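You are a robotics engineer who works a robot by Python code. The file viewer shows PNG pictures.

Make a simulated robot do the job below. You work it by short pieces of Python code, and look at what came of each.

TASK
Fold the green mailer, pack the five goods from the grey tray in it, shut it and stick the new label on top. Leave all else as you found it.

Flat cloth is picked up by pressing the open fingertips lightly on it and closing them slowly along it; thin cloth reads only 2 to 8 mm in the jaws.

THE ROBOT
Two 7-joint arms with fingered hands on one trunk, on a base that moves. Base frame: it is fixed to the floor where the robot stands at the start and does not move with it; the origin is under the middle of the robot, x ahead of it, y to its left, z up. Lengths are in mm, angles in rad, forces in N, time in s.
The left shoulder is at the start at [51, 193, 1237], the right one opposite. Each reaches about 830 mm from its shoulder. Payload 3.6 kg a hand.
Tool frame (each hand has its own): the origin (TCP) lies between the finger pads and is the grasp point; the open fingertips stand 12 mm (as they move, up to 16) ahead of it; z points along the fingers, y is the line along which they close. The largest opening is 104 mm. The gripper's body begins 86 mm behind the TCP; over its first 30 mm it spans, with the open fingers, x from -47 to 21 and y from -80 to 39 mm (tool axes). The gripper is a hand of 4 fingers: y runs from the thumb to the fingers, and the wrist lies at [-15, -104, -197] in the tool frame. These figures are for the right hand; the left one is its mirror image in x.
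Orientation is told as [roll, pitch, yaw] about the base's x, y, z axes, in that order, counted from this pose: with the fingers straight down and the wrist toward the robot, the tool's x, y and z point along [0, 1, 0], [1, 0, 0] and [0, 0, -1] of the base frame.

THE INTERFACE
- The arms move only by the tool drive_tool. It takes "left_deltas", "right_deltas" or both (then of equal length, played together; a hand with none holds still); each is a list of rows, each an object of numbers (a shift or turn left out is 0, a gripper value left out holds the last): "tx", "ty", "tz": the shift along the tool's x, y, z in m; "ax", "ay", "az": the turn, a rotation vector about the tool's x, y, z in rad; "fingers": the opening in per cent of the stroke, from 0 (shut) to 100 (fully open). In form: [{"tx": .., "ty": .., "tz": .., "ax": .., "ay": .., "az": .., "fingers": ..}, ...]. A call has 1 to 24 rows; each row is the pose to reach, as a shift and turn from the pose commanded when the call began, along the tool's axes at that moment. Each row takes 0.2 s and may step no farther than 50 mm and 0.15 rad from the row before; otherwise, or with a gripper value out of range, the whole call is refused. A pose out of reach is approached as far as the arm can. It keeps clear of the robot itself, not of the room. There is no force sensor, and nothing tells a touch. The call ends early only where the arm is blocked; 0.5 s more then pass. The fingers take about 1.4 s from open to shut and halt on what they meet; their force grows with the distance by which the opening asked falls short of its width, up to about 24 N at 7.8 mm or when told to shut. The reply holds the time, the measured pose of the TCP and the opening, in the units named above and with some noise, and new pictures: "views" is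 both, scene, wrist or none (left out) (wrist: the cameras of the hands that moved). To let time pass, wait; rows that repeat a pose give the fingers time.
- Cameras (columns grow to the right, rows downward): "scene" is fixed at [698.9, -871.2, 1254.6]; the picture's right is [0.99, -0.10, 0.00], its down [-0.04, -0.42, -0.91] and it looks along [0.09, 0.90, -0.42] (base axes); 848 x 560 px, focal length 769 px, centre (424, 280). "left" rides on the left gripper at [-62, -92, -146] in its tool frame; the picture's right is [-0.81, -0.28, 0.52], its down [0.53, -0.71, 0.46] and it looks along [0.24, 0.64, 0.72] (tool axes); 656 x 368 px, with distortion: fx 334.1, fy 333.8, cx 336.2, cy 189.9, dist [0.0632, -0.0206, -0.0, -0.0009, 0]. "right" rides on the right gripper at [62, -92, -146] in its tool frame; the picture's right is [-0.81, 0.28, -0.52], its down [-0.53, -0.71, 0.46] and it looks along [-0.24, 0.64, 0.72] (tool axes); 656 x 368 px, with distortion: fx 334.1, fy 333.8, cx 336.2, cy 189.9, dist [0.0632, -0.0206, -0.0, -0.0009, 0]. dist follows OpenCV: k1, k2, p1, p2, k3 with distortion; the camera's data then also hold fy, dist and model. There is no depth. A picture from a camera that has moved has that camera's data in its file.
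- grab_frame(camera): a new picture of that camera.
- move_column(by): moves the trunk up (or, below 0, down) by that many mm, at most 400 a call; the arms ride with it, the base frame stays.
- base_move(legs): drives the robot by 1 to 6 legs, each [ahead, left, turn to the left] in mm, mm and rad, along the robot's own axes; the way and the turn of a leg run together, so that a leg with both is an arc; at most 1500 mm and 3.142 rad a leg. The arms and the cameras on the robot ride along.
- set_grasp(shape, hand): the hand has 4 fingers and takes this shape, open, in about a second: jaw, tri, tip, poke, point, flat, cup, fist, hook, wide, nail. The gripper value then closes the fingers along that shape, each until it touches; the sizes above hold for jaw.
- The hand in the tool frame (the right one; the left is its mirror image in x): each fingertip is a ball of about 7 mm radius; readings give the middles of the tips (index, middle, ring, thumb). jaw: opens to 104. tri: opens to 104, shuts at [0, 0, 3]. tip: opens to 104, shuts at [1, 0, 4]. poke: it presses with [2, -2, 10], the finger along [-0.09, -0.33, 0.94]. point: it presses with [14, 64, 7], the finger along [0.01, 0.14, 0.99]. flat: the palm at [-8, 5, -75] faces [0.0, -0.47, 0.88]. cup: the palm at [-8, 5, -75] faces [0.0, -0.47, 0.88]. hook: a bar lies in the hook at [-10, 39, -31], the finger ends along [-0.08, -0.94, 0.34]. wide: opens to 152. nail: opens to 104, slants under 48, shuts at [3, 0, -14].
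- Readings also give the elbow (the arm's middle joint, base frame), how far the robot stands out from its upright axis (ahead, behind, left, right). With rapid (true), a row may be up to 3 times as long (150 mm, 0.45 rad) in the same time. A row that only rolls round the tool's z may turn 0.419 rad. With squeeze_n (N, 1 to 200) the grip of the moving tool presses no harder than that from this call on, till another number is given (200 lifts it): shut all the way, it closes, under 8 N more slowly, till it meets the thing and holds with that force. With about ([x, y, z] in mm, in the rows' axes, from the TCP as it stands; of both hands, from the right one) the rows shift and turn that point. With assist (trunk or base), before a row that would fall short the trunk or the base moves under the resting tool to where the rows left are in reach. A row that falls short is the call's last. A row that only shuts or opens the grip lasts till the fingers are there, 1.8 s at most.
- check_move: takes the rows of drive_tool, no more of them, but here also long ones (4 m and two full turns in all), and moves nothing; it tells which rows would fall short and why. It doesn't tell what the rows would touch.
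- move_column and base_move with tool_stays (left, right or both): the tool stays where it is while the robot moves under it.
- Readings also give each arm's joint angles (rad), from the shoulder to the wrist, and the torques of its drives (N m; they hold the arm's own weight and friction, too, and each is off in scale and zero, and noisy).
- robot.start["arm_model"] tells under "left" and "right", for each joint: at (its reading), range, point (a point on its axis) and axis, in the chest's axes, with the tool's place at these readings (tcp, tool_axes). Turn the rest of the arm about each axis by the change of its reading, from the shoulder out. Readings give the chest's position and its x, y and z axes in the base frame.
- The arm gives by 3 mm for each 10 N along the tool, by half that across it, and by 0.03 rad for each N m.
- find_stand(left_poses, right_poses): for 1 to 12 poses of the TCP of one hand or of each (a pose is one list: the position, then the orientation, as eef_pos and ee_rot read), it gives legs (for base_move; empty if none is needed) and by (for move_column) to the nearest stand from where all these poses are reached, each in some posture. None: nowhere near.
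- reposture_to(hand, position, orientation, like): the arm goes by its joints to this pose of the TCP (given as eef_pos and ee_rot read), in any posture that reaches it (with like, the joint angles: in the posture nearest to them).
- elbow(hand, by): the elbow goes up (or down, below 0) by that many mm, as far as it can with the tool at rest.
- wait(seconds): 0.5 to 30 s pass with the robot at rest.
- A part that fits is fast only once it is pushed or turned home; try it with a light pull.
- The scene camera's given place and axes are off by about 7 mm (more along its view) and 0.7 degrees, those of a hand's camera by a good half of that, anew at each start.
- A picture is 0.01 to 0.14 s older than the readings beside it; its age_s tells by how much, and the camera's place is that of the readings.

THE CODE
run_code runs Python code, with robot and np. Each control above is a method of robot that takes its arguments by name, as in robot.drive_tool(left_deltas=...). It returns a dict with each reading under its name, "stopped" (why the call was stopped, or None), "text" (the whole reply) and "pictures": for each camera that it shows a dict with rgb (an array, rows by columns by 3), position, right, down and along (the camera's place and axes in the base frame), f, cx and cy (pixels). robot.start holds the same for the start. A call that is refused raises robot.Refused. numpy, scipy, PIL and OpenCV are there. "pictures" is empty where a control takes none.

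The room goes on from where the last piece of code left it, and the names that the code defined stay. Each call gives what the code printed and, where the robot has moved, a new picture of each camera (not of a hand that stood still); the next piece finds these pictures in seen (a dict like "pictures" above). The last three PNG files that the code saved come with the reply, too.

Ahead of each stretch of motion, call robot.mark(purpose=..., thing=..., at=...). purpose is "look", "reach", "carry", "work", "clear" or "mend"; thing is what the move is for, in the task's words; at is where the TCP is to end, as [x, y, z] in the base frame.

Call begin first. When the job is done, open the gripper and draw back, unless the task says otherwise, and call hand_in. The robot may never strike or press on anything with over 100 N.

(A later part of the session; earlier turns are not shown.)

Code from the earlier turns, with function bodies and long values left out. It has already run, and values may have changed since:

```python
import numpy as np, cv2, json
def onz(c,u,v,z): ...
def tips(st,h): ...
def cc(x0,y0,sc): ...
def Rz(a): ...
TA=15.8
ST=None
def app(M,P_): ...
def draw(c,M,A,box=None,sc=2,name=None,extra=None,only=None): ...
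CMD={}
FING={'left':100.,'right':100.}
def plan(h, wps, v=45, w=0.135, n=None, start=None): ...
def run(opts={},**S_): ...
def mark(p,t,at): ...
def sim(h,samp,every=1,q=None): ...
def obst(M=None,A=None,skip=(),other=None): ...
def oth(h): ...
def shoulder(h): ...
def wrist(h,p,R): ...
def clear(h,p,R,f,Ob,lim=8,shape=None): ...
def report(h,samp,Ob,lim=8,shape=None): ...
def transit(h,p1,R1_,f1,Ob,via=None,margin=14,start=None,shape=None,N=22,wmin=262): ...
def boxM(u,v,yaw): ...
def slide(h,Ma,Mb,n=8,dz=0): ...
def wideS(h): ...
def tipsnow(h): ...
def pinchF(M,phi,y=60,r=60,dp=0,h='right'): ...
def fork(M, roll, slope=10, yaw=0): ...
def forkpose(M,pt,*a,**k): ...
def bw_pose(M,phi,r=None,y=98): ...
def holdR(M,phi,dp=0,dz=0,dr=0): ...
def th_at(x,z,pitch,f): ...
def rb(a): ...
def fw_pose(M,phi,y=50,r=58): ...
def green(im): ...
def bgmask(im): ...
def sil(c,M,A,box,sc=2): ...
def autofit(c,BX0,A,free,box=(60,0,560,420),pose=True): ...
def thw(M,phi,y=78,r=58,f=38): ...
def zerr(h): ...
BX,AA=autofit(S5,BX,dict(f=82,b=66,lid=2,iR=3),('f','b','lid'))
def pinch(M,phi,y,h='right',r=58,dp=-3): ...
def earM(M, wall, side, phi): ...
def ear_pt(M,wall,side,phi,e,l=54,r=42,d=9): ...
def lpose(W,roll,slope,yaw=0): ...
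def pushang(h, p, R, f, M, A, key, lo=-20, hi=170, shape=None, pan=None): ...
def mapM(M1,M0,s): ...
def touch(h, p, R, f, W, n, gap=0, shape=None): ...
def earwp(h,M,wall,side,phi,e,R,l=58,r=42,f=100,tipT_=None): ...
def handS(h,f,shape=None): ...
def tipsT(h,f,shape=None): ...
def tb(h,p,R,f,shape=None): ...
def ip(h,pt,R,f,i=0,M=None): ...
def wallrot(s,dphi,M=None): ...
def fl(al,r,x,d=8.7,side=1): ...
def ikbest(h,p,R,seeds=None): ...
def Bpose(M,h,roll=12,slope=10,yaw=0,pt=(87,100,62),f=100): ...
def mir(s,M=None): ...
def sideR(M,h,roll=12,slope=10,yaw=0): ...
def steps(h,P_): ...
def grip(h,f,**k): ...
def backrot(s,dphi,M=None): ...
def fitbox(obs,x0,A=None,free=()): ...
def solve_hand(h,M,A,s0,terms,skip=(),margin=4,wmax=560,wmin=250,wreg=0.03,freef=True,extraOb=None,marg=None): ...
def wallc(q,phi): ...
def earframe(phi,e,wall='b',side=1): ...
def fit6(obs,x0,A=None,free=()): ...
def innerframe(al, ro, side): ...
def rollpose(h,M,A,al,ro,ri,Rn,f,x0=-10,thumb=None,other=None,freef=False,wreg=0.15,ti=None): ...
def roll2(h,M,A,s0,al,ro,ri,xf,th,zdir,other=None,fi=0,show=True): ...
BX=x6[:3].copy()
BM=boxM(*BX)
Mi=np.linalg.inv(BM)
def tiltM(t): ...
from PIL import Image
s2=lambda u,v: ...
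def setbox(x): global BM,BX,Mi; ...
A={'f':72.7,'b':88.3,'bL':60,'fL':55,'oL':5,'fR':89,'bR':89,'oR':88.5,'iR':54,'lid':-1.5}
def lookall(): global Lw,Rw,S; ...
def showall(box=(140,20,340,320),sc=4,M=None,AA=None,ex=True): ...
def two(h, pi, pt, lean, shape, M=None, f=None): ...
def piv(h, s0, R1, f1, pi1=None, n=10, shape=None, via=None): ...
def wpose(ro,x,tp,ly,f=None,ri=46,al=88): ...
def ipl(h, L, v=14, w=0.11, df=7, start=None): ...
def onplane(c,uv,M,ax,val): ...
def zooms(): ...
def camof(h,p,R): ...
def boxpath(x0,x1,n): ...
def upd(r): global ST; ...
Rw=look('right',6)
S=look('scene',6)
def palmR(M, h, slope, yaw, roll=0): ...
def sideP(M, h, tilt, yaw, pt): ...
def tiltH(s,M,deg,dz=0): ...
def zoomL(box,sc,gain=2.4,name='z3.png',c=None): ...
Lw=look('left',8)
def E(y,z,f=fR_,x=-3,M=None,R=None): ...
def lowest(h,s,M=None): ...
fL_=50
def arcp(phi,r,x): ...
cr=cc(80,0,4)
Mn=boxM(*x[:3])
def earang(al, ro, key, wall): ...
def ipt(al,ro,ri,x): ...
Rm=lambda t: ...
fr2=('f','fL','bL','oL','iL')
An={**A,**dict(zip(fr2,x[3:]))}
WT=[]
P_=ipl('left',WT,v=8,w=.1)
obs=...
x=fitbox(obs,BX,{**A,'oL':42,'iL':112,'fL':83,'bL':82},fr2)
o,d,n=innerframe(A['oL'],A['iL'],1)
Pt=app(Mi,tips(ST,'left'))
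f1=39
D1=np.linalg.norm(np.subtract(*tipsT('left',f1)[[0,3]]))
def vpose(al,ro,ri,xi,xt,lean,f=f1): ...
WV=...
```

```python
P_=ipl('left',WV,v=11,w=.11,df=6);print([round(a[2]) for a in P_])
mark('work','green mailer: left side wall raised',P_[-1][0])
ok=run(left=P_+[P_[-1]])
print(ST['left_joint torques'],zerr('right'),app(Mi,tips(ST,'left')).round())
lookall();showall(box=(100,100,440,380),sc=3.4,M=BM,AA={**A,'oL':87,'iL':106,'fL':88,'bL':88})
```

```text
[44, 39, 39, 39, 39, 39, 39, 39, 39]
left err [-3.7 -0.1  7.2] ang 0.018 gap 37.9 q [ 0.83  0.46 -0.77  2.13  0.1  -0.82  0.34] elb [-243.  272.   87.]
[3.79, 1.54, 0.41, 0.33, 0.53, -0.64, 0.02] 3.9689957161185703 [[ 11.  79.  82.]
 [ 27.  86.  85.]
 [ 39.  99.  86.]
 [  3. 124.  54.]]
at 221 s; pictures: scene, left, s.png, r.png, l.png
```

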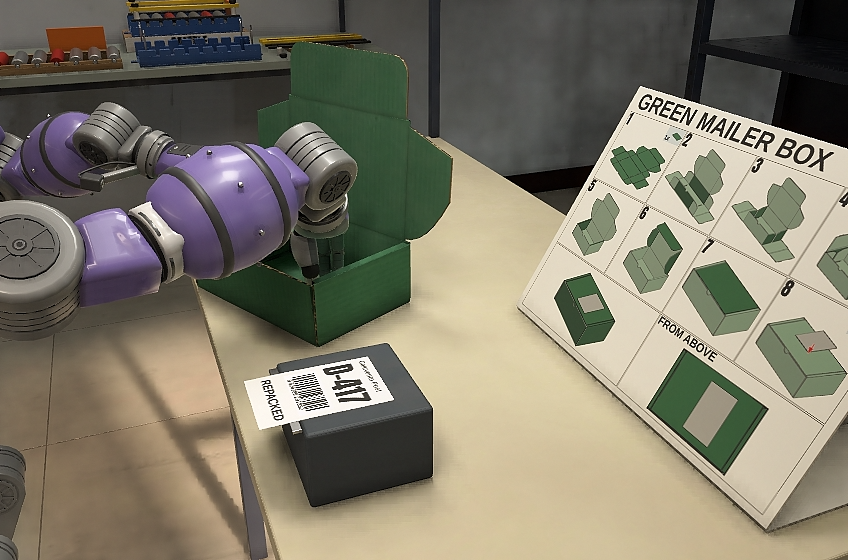

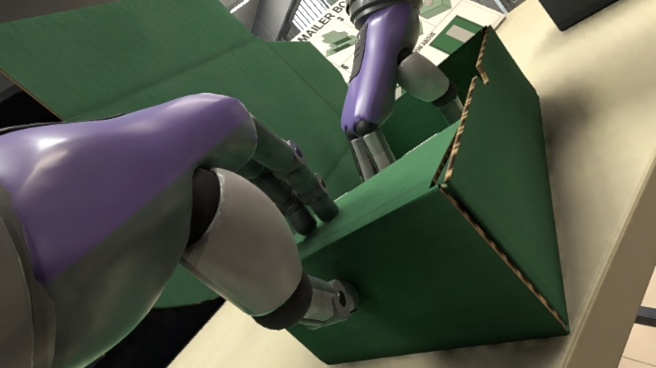

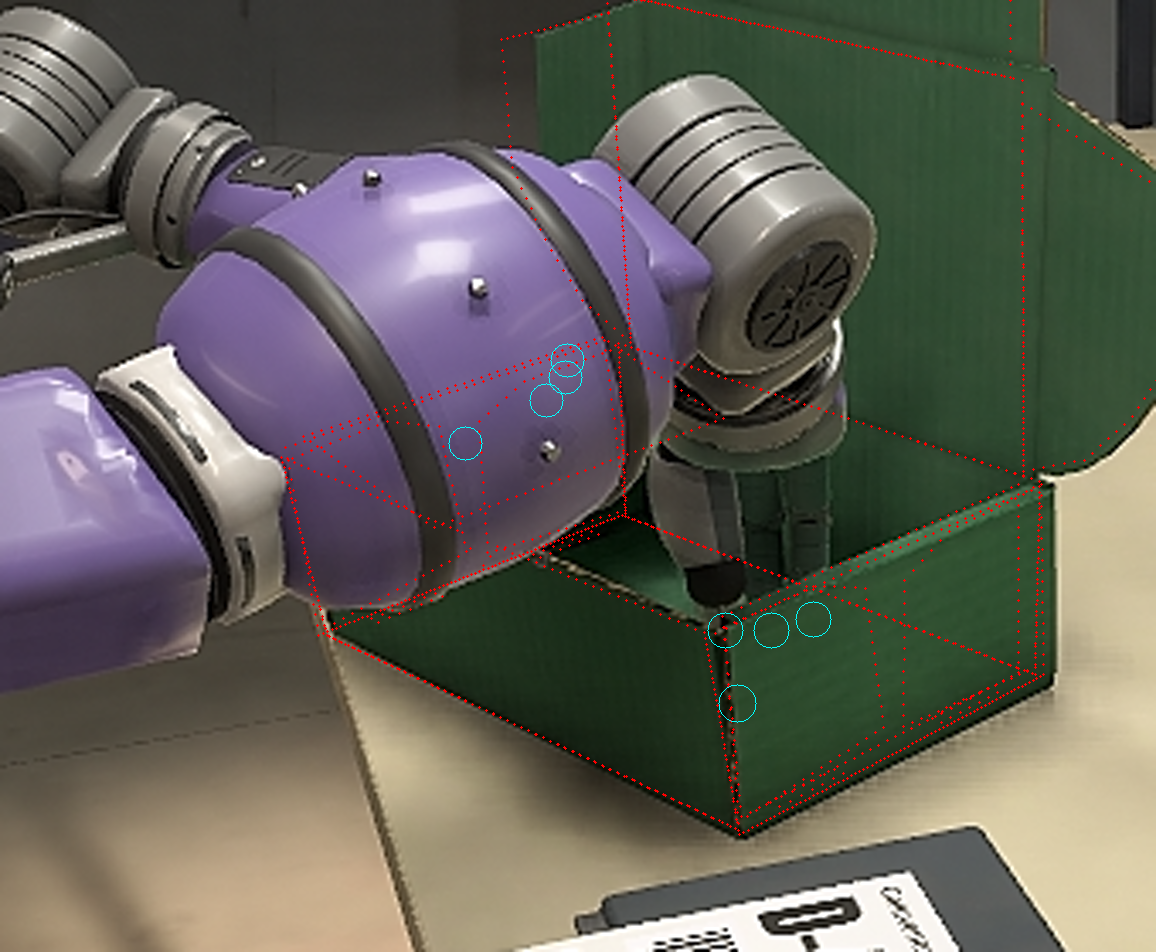

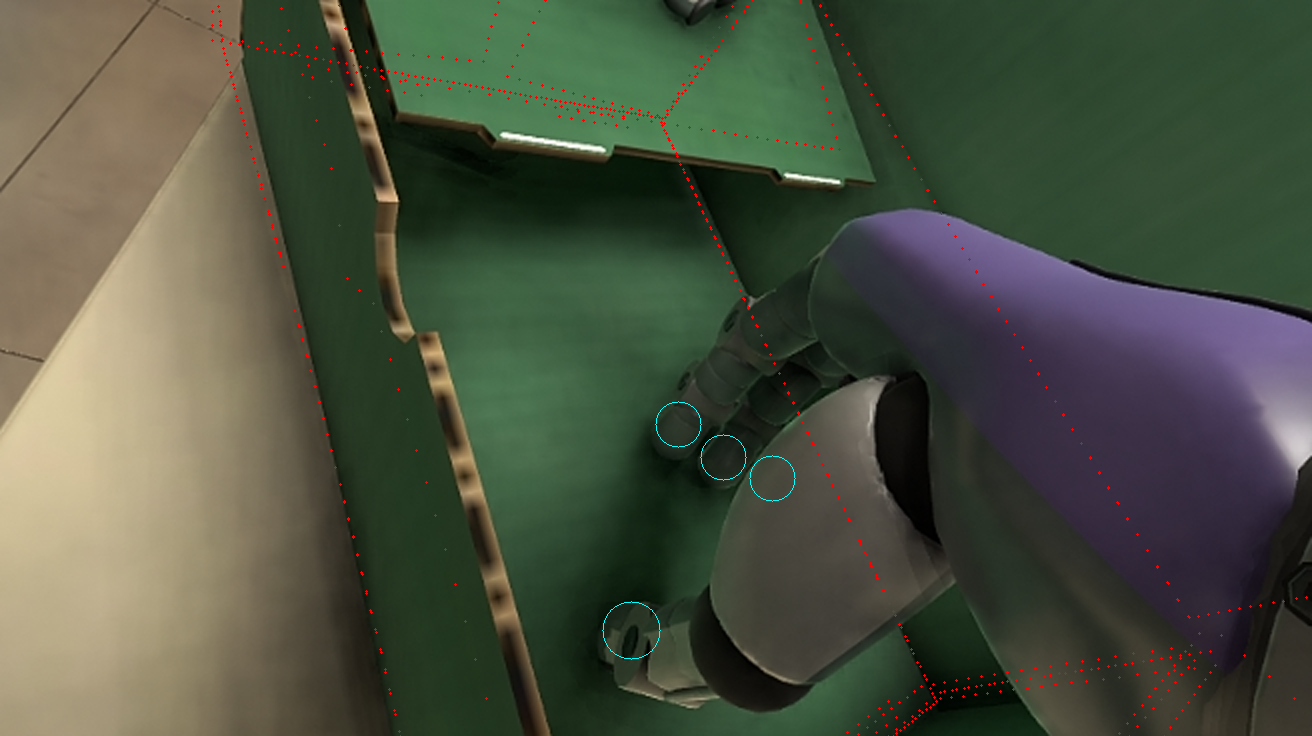

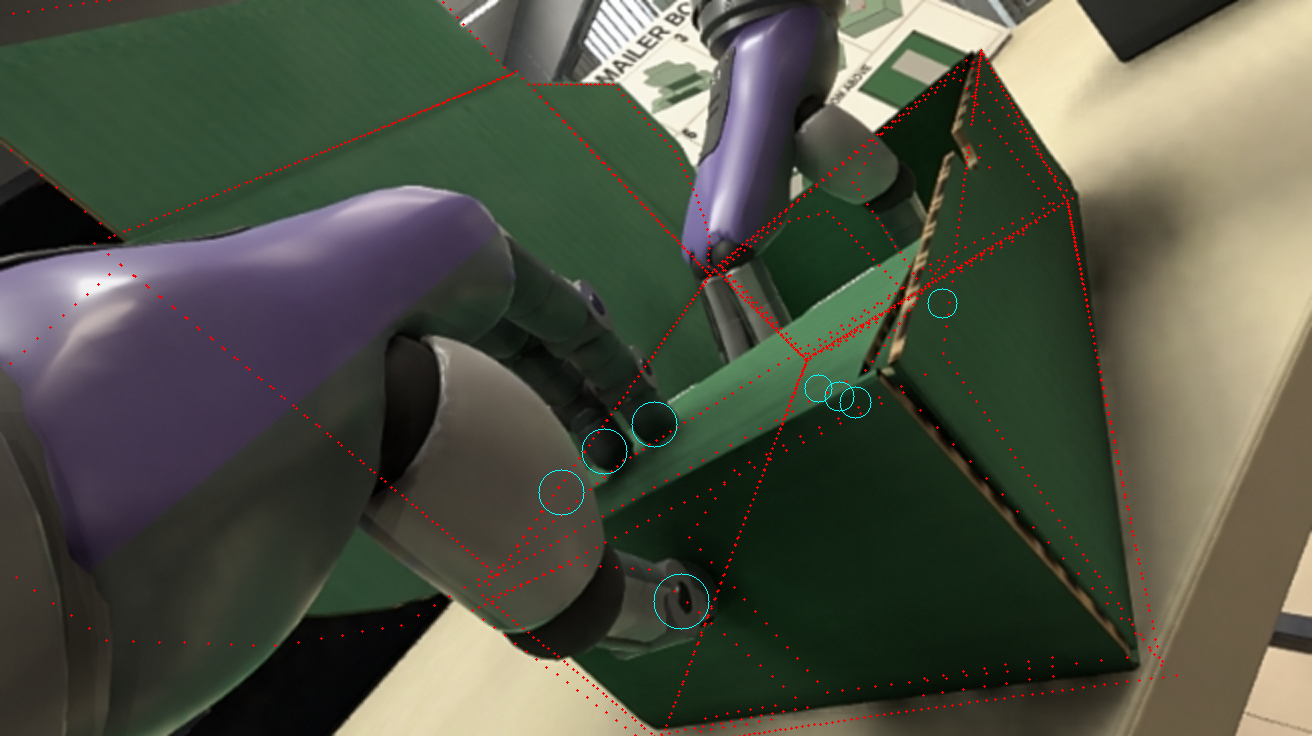

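```python
c34=cc(100,100,3.4)
obs=[(S,c34(743,838),'oR',0),(S,c34(1054,686),'oR',1),(S,c34(1053,487),'oR',2),(S,c34(730,628),'oR',3),(S,c34(1049,68),'lid',1),(S,c34(538,35),'dL',4),(S,c34(333,630),'f',1),
(Rw,s2(397,118),'iL',3),(Rw,s2(876,182),'iL',2),(Rw,s2(387,202),'f',3),(Rw,s2(427,334),'f',5),
(Lw,s2(1138,666),'oL',0),(Lw,s2(660,728),'oL',1),(Lw,s2(884,374),'oL',3),(Lw,s2(896,362),'f',2),(Lw,s2(980,52),'f',6),(Lw,s2(1078,194),'f',0),(Lw,s2(948,156),'f',3),(Lw,s2(958,133),'f',5),(Lw,s2(864,372),'iL',0)]
fr2=('f','oL','iL','b')
x=fitbox(obs,BX,{**A,'oL':89,'iL':115,'f':88},fr2)
Mn=boxM(*x[:3]);An={**A,**dict(zip(fr2,x[3:])),'fL':90,'bL':90}
o,d,n=innerframe(An['oL'],An['iL'],1);Pt=app(np.linalg.inv(Mn),tips(ST,'left'));print(Pt.round(),((Pt-o)@d).round(),((Pt-o)@n).round(),ST['left_fingertips'])
draw(Lw,Mn,An,(380,100,520,260),7,'l.png');zoomL((400,140,480,220),12,1.5,'z.png')
```

```text
[ 126.3 -167.2   26.7] {'f': 87.6, 'oL': 85.8, 'iL': 114.3, 'b': 85.5} median 2.3 bad [('lid', 1, 5), ('iL', 3, 18), ('iL', 2, 23), ('oL', 0, 7), ('oL', 3, 9), ('iL', 0, 7)]
[[  8.  86.  82.]
 [ 23.  94.  85.]
 [ 35. 107.  86.]
 [ -1. 131.  54.]] [32. 23. 11. -1.] [ 12.  13.   9. -29.] [[-6.6, 26.8, 3.5], [11.0, 27.4, 2.4], [27.1, 21.0, -0.1], [1.0, -26.0, 2.0]]
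at 221 s; pictures: l.png, z.png
```

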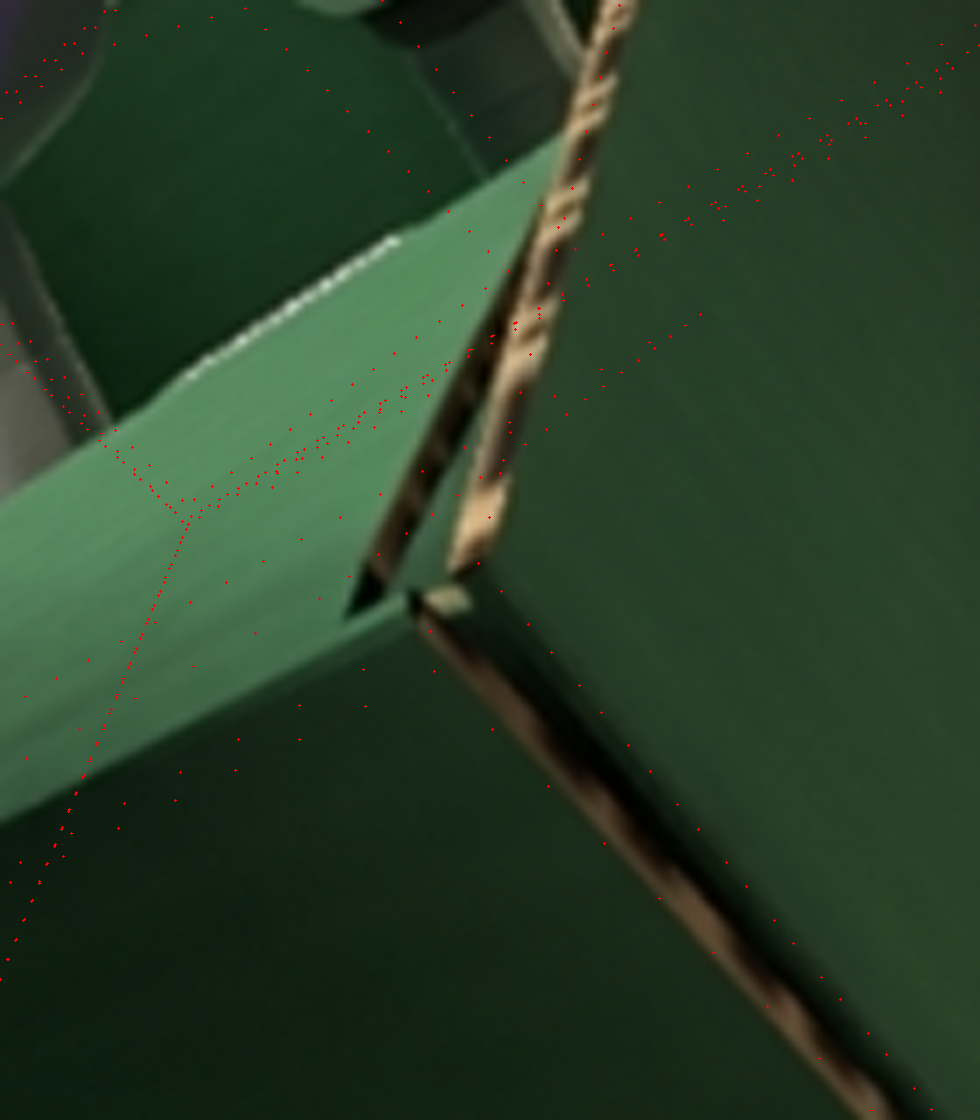

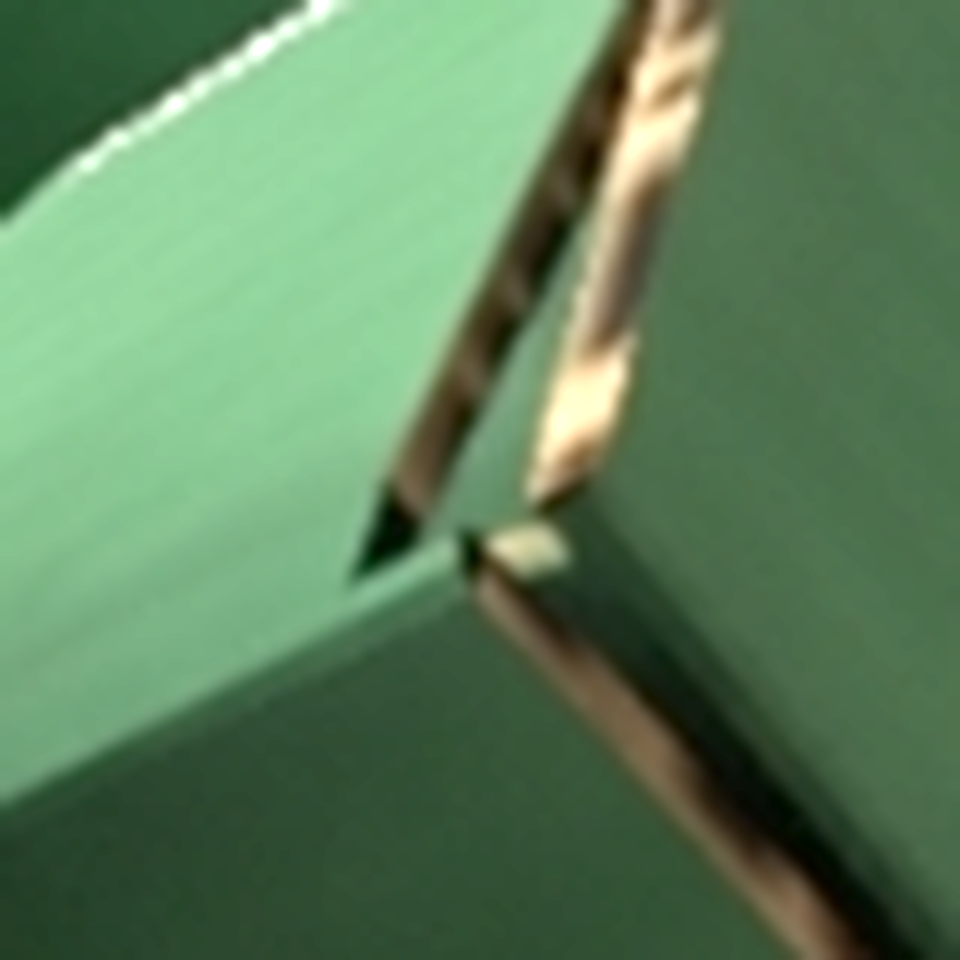

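```python
setbox([126,-167,27]);A.update(f=87,b=85.5,oL=89,iL=104,fL=90,bL=90,lid=2.5)
s=vpose(89,104,50,16,0,(.34,-.45,-.82),f=43);sa=s;SQ=[]
for al,ro,ri,th,zd in [(89,125,48,(10,38,0),.38),(89,146,47,(16,36,0),.37),(89,161,46,(21,36,0),.36),(89,174,44,(25,38,0),.35)]:
    s=roll2('left',BM,A,(s[0],s[1],s[2]-2),al,ro,ri,22,th,zd,other=oth('right'));SQ.append(s)
print(tb('left',*CMD['left'],FING['left']))
P1=[(CMD['left'][0]*.5+sa[0]*.5+[0,0,3],sa[1],43),(sa[0]+[0,0,2],sa[1],43),sa]
P2=plan('left',SQ,n=7,start=sa);print(steps('left',P1+P2),[round(a[2]) for a in P2]);sim('left',P1+P2,3)
```

```text
(89, 104) r33 dD-0 [[16, 66, 79], [31, 72, 81], [45, 81, 87], [0, 130, 33]] W311 fL:th_9 3, bL:th_9 3, oL:th_9 0, iL:f0_9 0 [ 0.35 -0.5  -0.79]
(89, 125) c0.0 f32 [[22, 71, 61], [37, 77, 66], [51, 84, 74], [10, 130, 38]] W309 oL:th_9 0, iL:f1_9 0 z [ 0.38 -0.29 -0.88] da 0.24
(89, 146) c0.1 f23 [[22, 80, 47], [37, 85, 52], [51, 90, 61], [16, 130, 36]] W319 oL:th_9 0, iL:f1_9 0 z [ 0.37 -0.19 -0.91] da 0.16
(89, 161) c0.1 f16 [[22, 90, 39], [37, 93, 45], [51, 96, 54], [21, 130, 36]] W331 oL:th_9 0, iL:f1_9 0 z [ 0.36 -0.1  -0.93] da 0.14
(89, 174) c0.0 f9 [[22, 101, 36], [38, 102, 42], [51, 102, 51], [25, 130, 38]] W347 oL:th_9 0, iL:f1_9 0 z [ 0.35 -0.01 -0.94] da 0.15
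[[16, 77, 79], [31, 84, 82], [44, 92, 88], [-2, 138, 41]]
(np.float64(5.8), np.float64(0.098)) [39, 34, 29, 24, 18, 13, 9]
  1 [ 0.82  0.47 -0.77  2.08  0.09 -0.7   0.34] e0 m0.43 j4 elb [-247.  274.   84.] wr [-72.  57. 160.]
  4 [ 0.89  0.45 -0.82  2.06  0.1  -0.81  0.32] e0 m0.45 j4 elb [-229.  269.   90.] wr [-64.  45. 170.]
  7 [ 1.09  0.44 -0.93  2.01  0.26 -1.09  0.21] e0 m0.50 j4 elb [-179.  264.  117.] wr [-40.  24. 201.]
  10 [ 1.31  0.45 -1.05  1.92  0.54 -1.23  0.05] e0 m0.59 j4 elb [-135.  265.  159.] wr [ -8.  15. 228.]
at 221 s; pictures: none, as the robot has not moved
```

```python
mark('work','green mailer: left inner wall pressed against the ears',P2[-1][0])
ok=run(dict(squeeze_n=8),left=P1+P2+[P2[-1]])
print(ST['left_joint torques'],zerr('right'),app(Mi,tips(ST,'left')).round())
if ok and abs(zerr('left'))<6:
    r=grip('left',0);print(app(Mi,tips(ST,'left')).round(),zerr('left'))
lookall();showall(box=(100,100,440,380),sc=3.4)
```

```text
left err [-2.  -0.6 -0.3] ang 0.008 gap 35.4 q [ 1.24  0.42 -0.96  1.93  0.52 -1.27 -0.03] elb [-145.  254.  144.]
[11.96, 0.69, 4.98, 2.18, -0.33, 0.04, -0.02] 4.168995716118502 [[ 20.  89.  36.]
 [ 35.  91.  42.]
 [ 49.  95.  51.]
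 [ 22. 133.  38.]]
left gap 24.9 
[[ 20.  94.  35.]
 [ 36.  95.  41.]
 [ 49.  98.  49.]
 [ 22. 129.  37.]] -1.3301471082389753
at 225 s; pictures: scene, left, s.png, r.png, l.png
```

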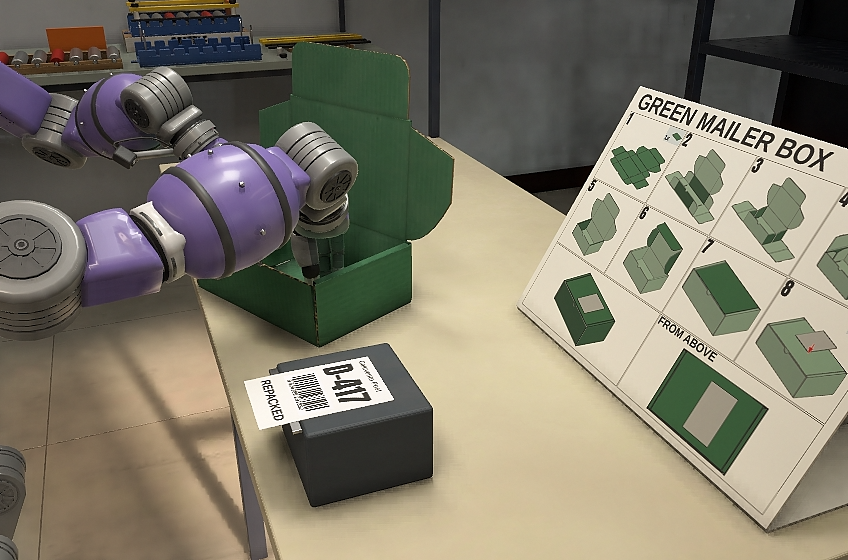

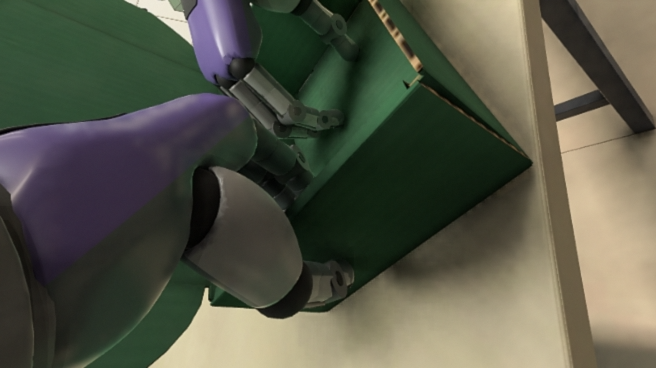

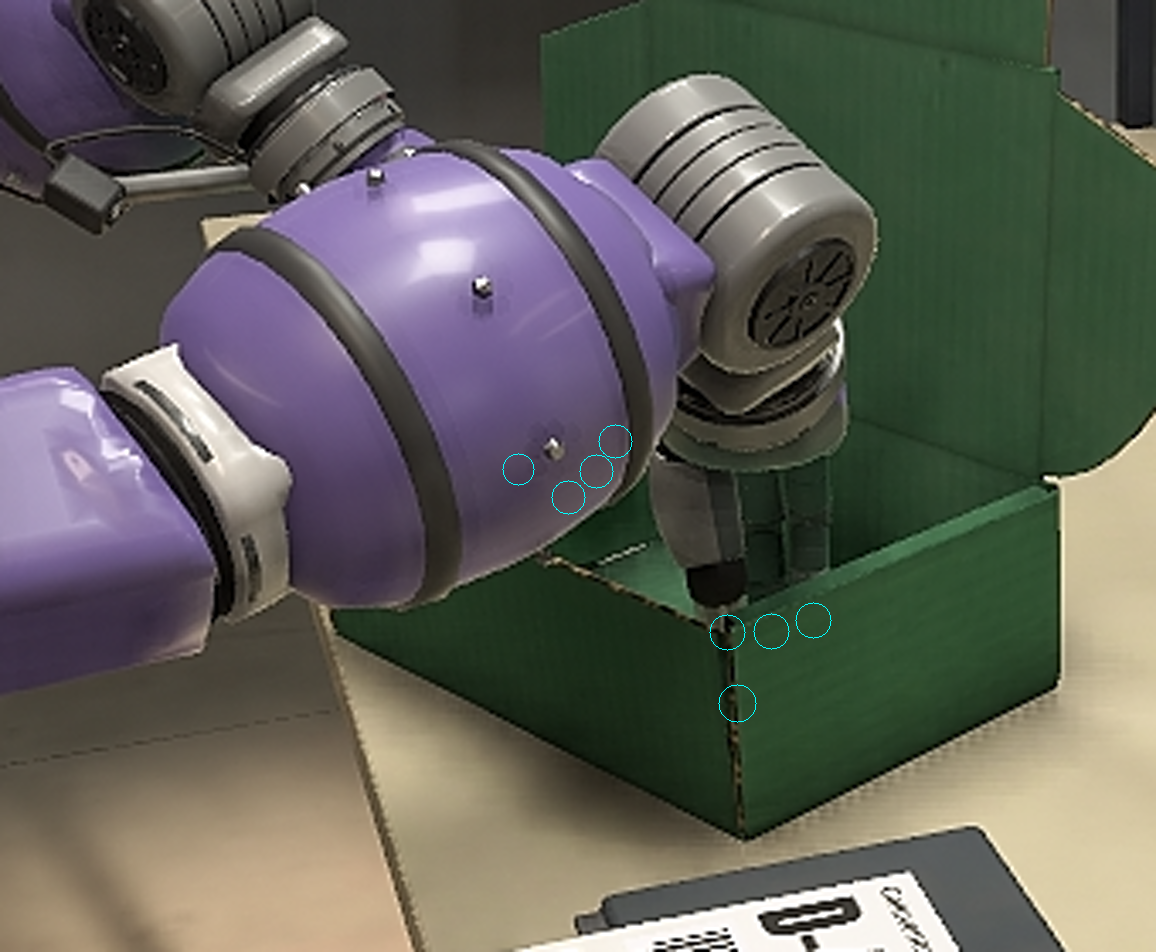

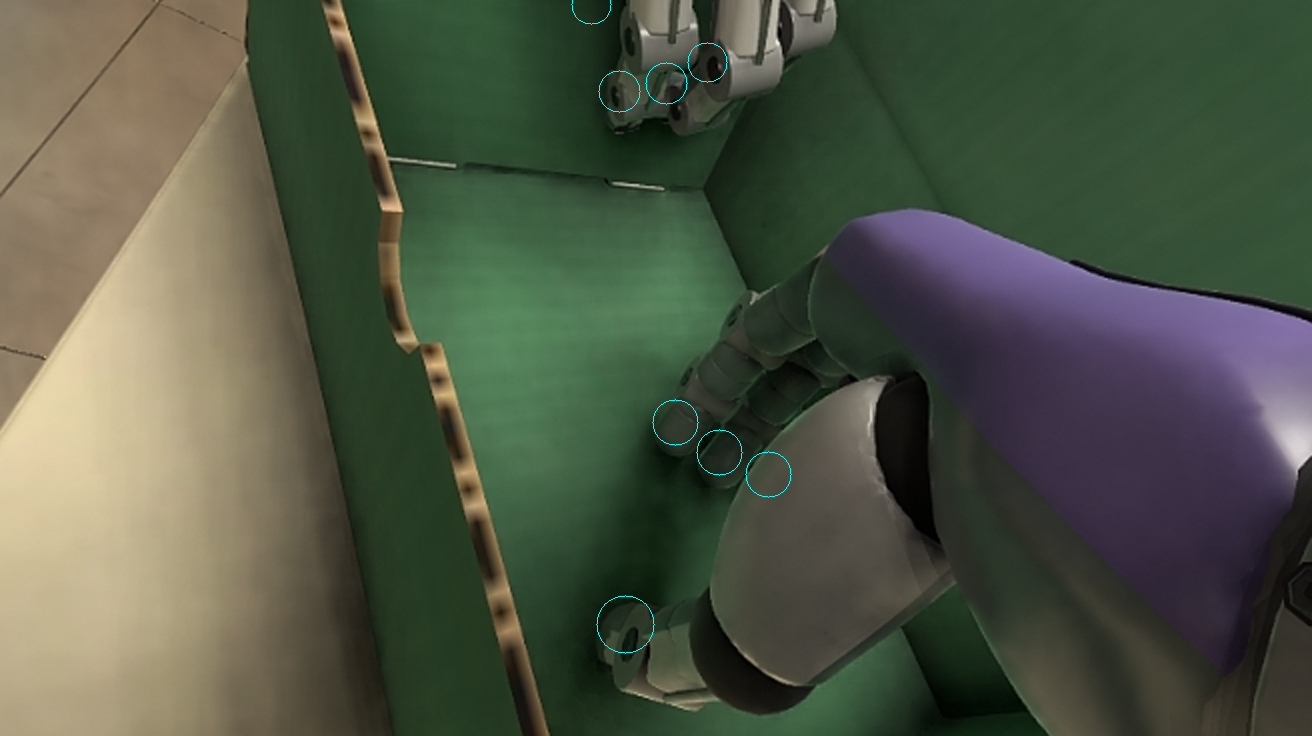

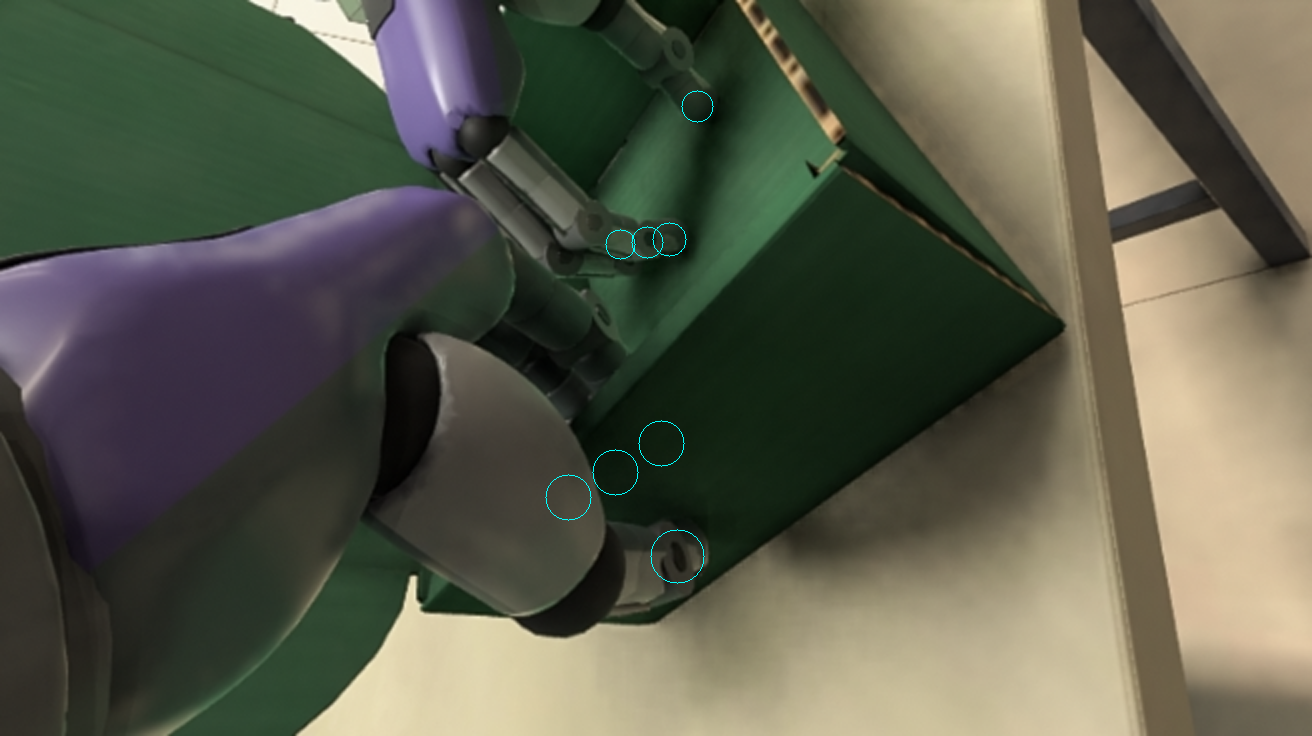

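```python
import inspect
lookall()
Image.fromarray(S['rgb']).save('s.png');Image.fromarray(cv2.resize(Rw['rgb'],None,fx=2,fy=2,interpolation=cv2.INTER_CUBIC)).save('r.png');Image.fromarray(cv2.resize(Lw['rgb'],None,fx=2,fy=2,interpolation=cv2.INTER_CUBIC)).save('l.png')
print({k:v for k,v in ST.items() if k not in('pictures','text')})
```

```text
{'stopped': None, 'time': 224.7, 'left_eef_pos': [570.0, 132.6, 840.7], 'left_ee_rot': [0.355, -0.037, -0.764], 'left_finger_gap': 24.9, 'left_shape': 'wide', 'left_fingertips': [[-5.5, 20.7, 4.1], [11.4, 20.8, 4.2], [26.6, 19.3, 0.4], [-0.3, -14.3, 2.5]], 'left_joint angles': [1.234, 0.419, -0.962, 1.929, 0.517, -1.267, -0.033], 'left_joint torques': [11.99, 0.93, 5.83, 2.97, -0.62, 0.41, 0.05], 'left_elbow': [257.6, 363.8, 939.6], 'right_eef_pos': [652.7, 4.4, 814.4], 'right_ee_rot': [-0.008, 0.003, 1.564], 'right_finger_gap': 44.3, 'right_shape': 'wide', 'right_fingertips': [[5.7, 29.2, 3.2], [-11.0, 28.5, 3.5], [-27.1, 28.9, -0.1], [0.1, -30.5, 3.3]], 'right_joint angles': [1.297, 0.602, -0.672, 1.377, 1.363, -1.335, -0.895], 'right_joint torques': [10.75, 3.96, 4.33, 5.66, -0.1, 0.34, -0.11], 'right_elbow': [429.9, -264.0, 978.0], "left joints allow a turn about the tool's z of": [3.316, -2.269], 'trunk travel left (down, up)': [-385.0, 152.0], 'robot x, y, heading': [64.5, 1.0, 0.274], 'stands out': [618.0, 263.0, 368.0, 432.0], 'chest position': [119.0, 18.0, 1161.3], 'chest axes': [[0.839, 0.2351, -0.4907], [-0.2699, 0.9629, 0.0], [0.4725, 0.1324, 0.8713]]}
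at 225 s; pictures: s.png, r.png, l.png
```

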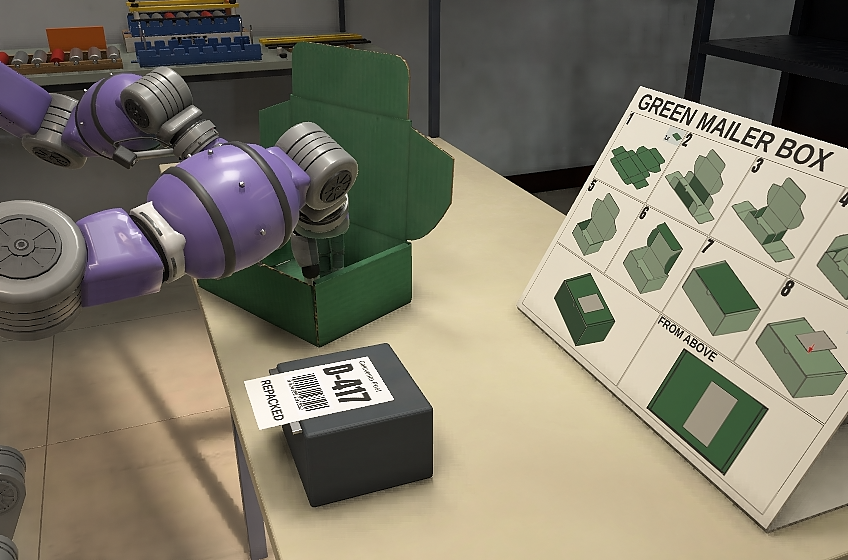

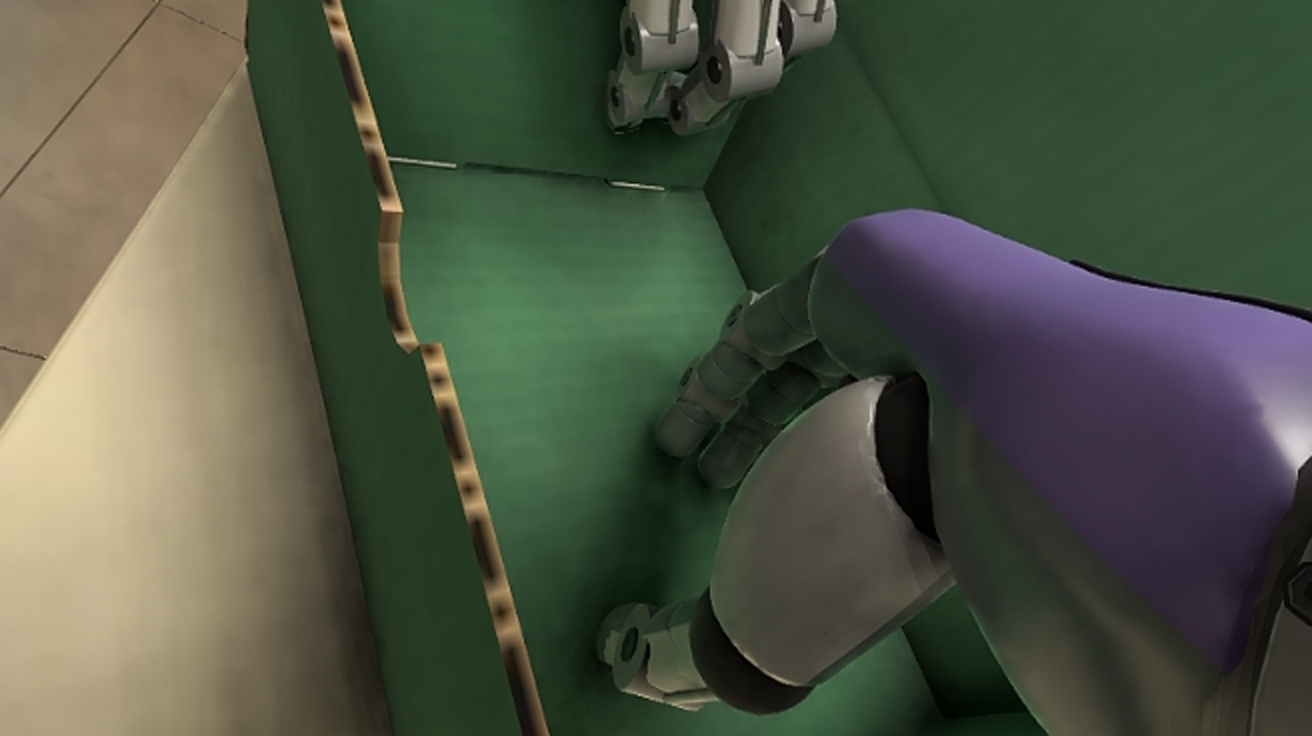

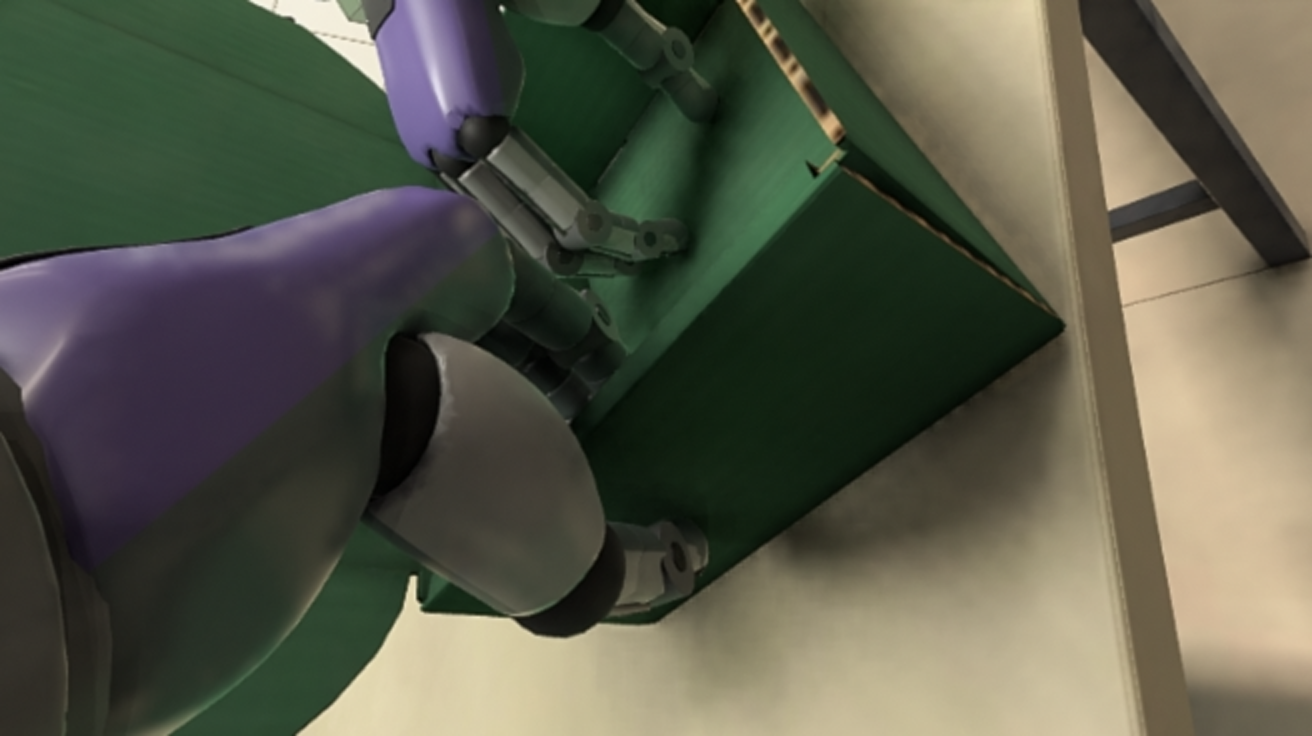

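```python
mark('work','green mailer: left inner wall',CMD['left'][0])
r=grip('left',0,squeeze_n=200)
print(app(Mi,tips(ST,'left')).round(1), Rz(-TA)@(np.array(ST['left_eef_pos'])-CMD['left'][0]))
lookall()
zoomL((170,20,430,140),5,1.6,'z3.png',Rw)
Image.fromarray(cv2.resize(Lw['rgb'],None,fx=2,fy=2,interpolation=cv2.INTER_CUBIC)).save('l.png')
```

```text
left gap 22.3 
[[ 20.3  94.8  34.7]
 [ 35.5  97.1  41.2]
 [ 50.2  98.9  50.5]
 [ 21.7 127.7  37.3]] [-2.33211982 -0.9248018  -1.03014711]
at 225 s; pictures: scene, z3.png, l.png
```

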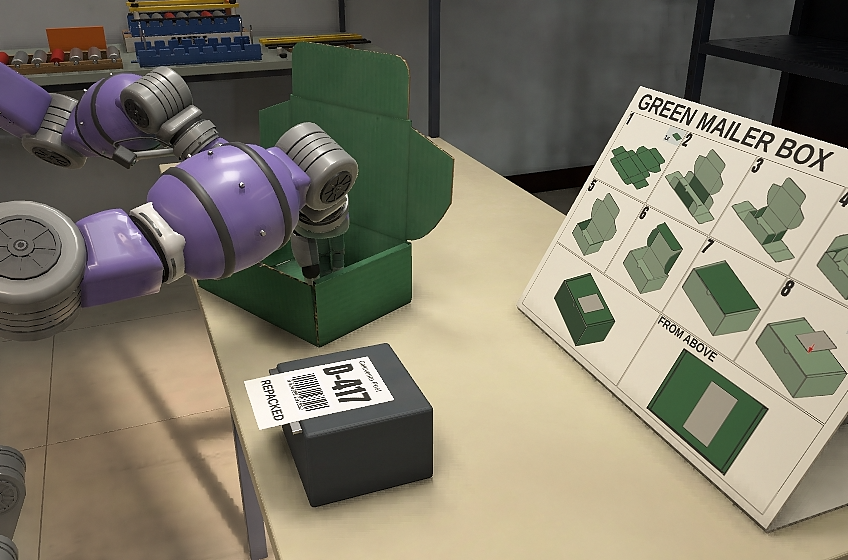

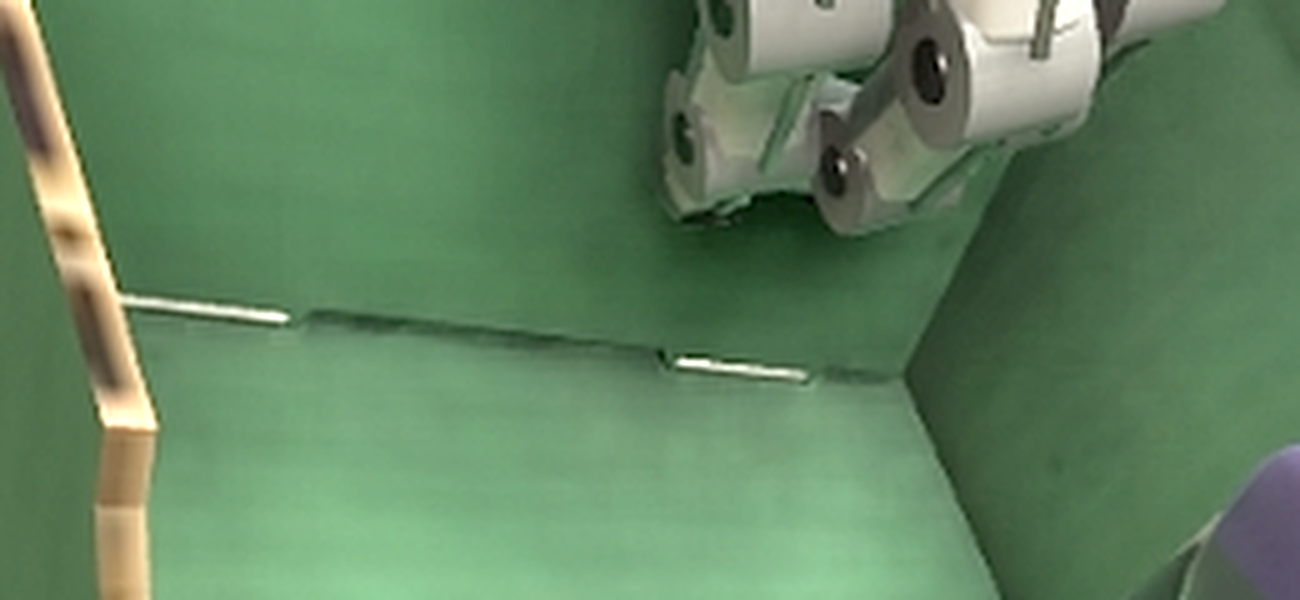

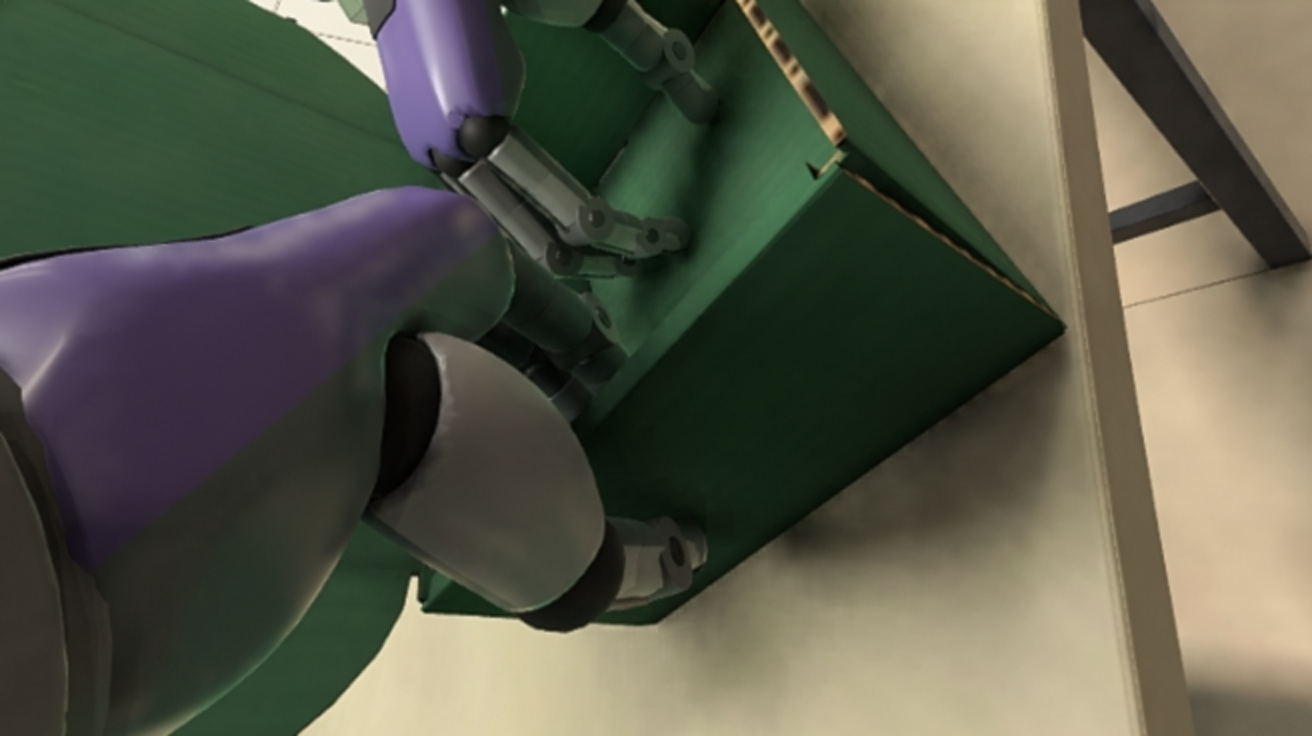

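```python
print(ST['time'])
def z5(u,v,x0=170,y0=20,sc=5): return np.array([x0+(u+.5)/sc-.5,y0+(v+.5)/sc-.5])
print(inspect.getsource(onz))
for nm,(u,v) in dict(s1a=(125,300),s1b=(288,318),s2a=(678,362),s2b=(807,376),corner=(905,376),e1=(305,313),e2=(660,350)).items():
    for z in (2,):
        print(nm,app(Mi,onz(Rw,z5(u,v),BM[2,3]+z)).round(1))
AA={**A,'iL':168}
draw(Rw,BM,AA,(170,0,430,160),5,'r.png',extra=tips(ST,'left'))
draw(Lw,BM,AA,None,2,'l.png',extra=tips(ST,'left'))
```

```text
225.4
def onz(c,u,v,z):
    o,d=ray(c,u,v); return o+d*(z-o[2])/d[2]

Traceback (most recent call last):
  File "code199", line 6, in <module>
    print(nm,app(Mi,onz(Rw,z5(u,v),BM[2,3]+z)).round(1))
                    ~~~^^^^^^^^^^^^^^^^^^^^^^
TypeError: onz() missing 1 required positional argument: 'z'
at 225 s; pictures: none, as the robot has not moved
```

```python
for nm,(u,v) in dict(s1a=(125,300),s1b=(288,318),s2a=(678,362),s2b=(807,376),corner=(905,376),e1=(305,313),e2=(660,350)).items():
    for z in (2,):
        print(nm,app(Mi,onz(Rw,*z5(u,v),BM[2,3]+z)).round(1))
AA={**A,'iL':168}
draw(Rw,BM,AA,(170,0,430,160),5,'r.png',extra=tips(ST,'left'))
draw(Lw,BM,AA,None,2,'l.png',extra=tips(ST,'left'))
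```

```text
s1a [[-42.8  88.5   2. ]]
s1b [[-23.6  88.5   2. ]]
s2a [[34.3 88.1  2. ]]
s2b [[58.4 87.9  2. ]]
corner [[79.7 89.9  2. ]]
e1 [[-21.1  89.6   2. ]]
e2 [[32. 90.  2.]]
at 225 s; pictures: r.png, l.png
```

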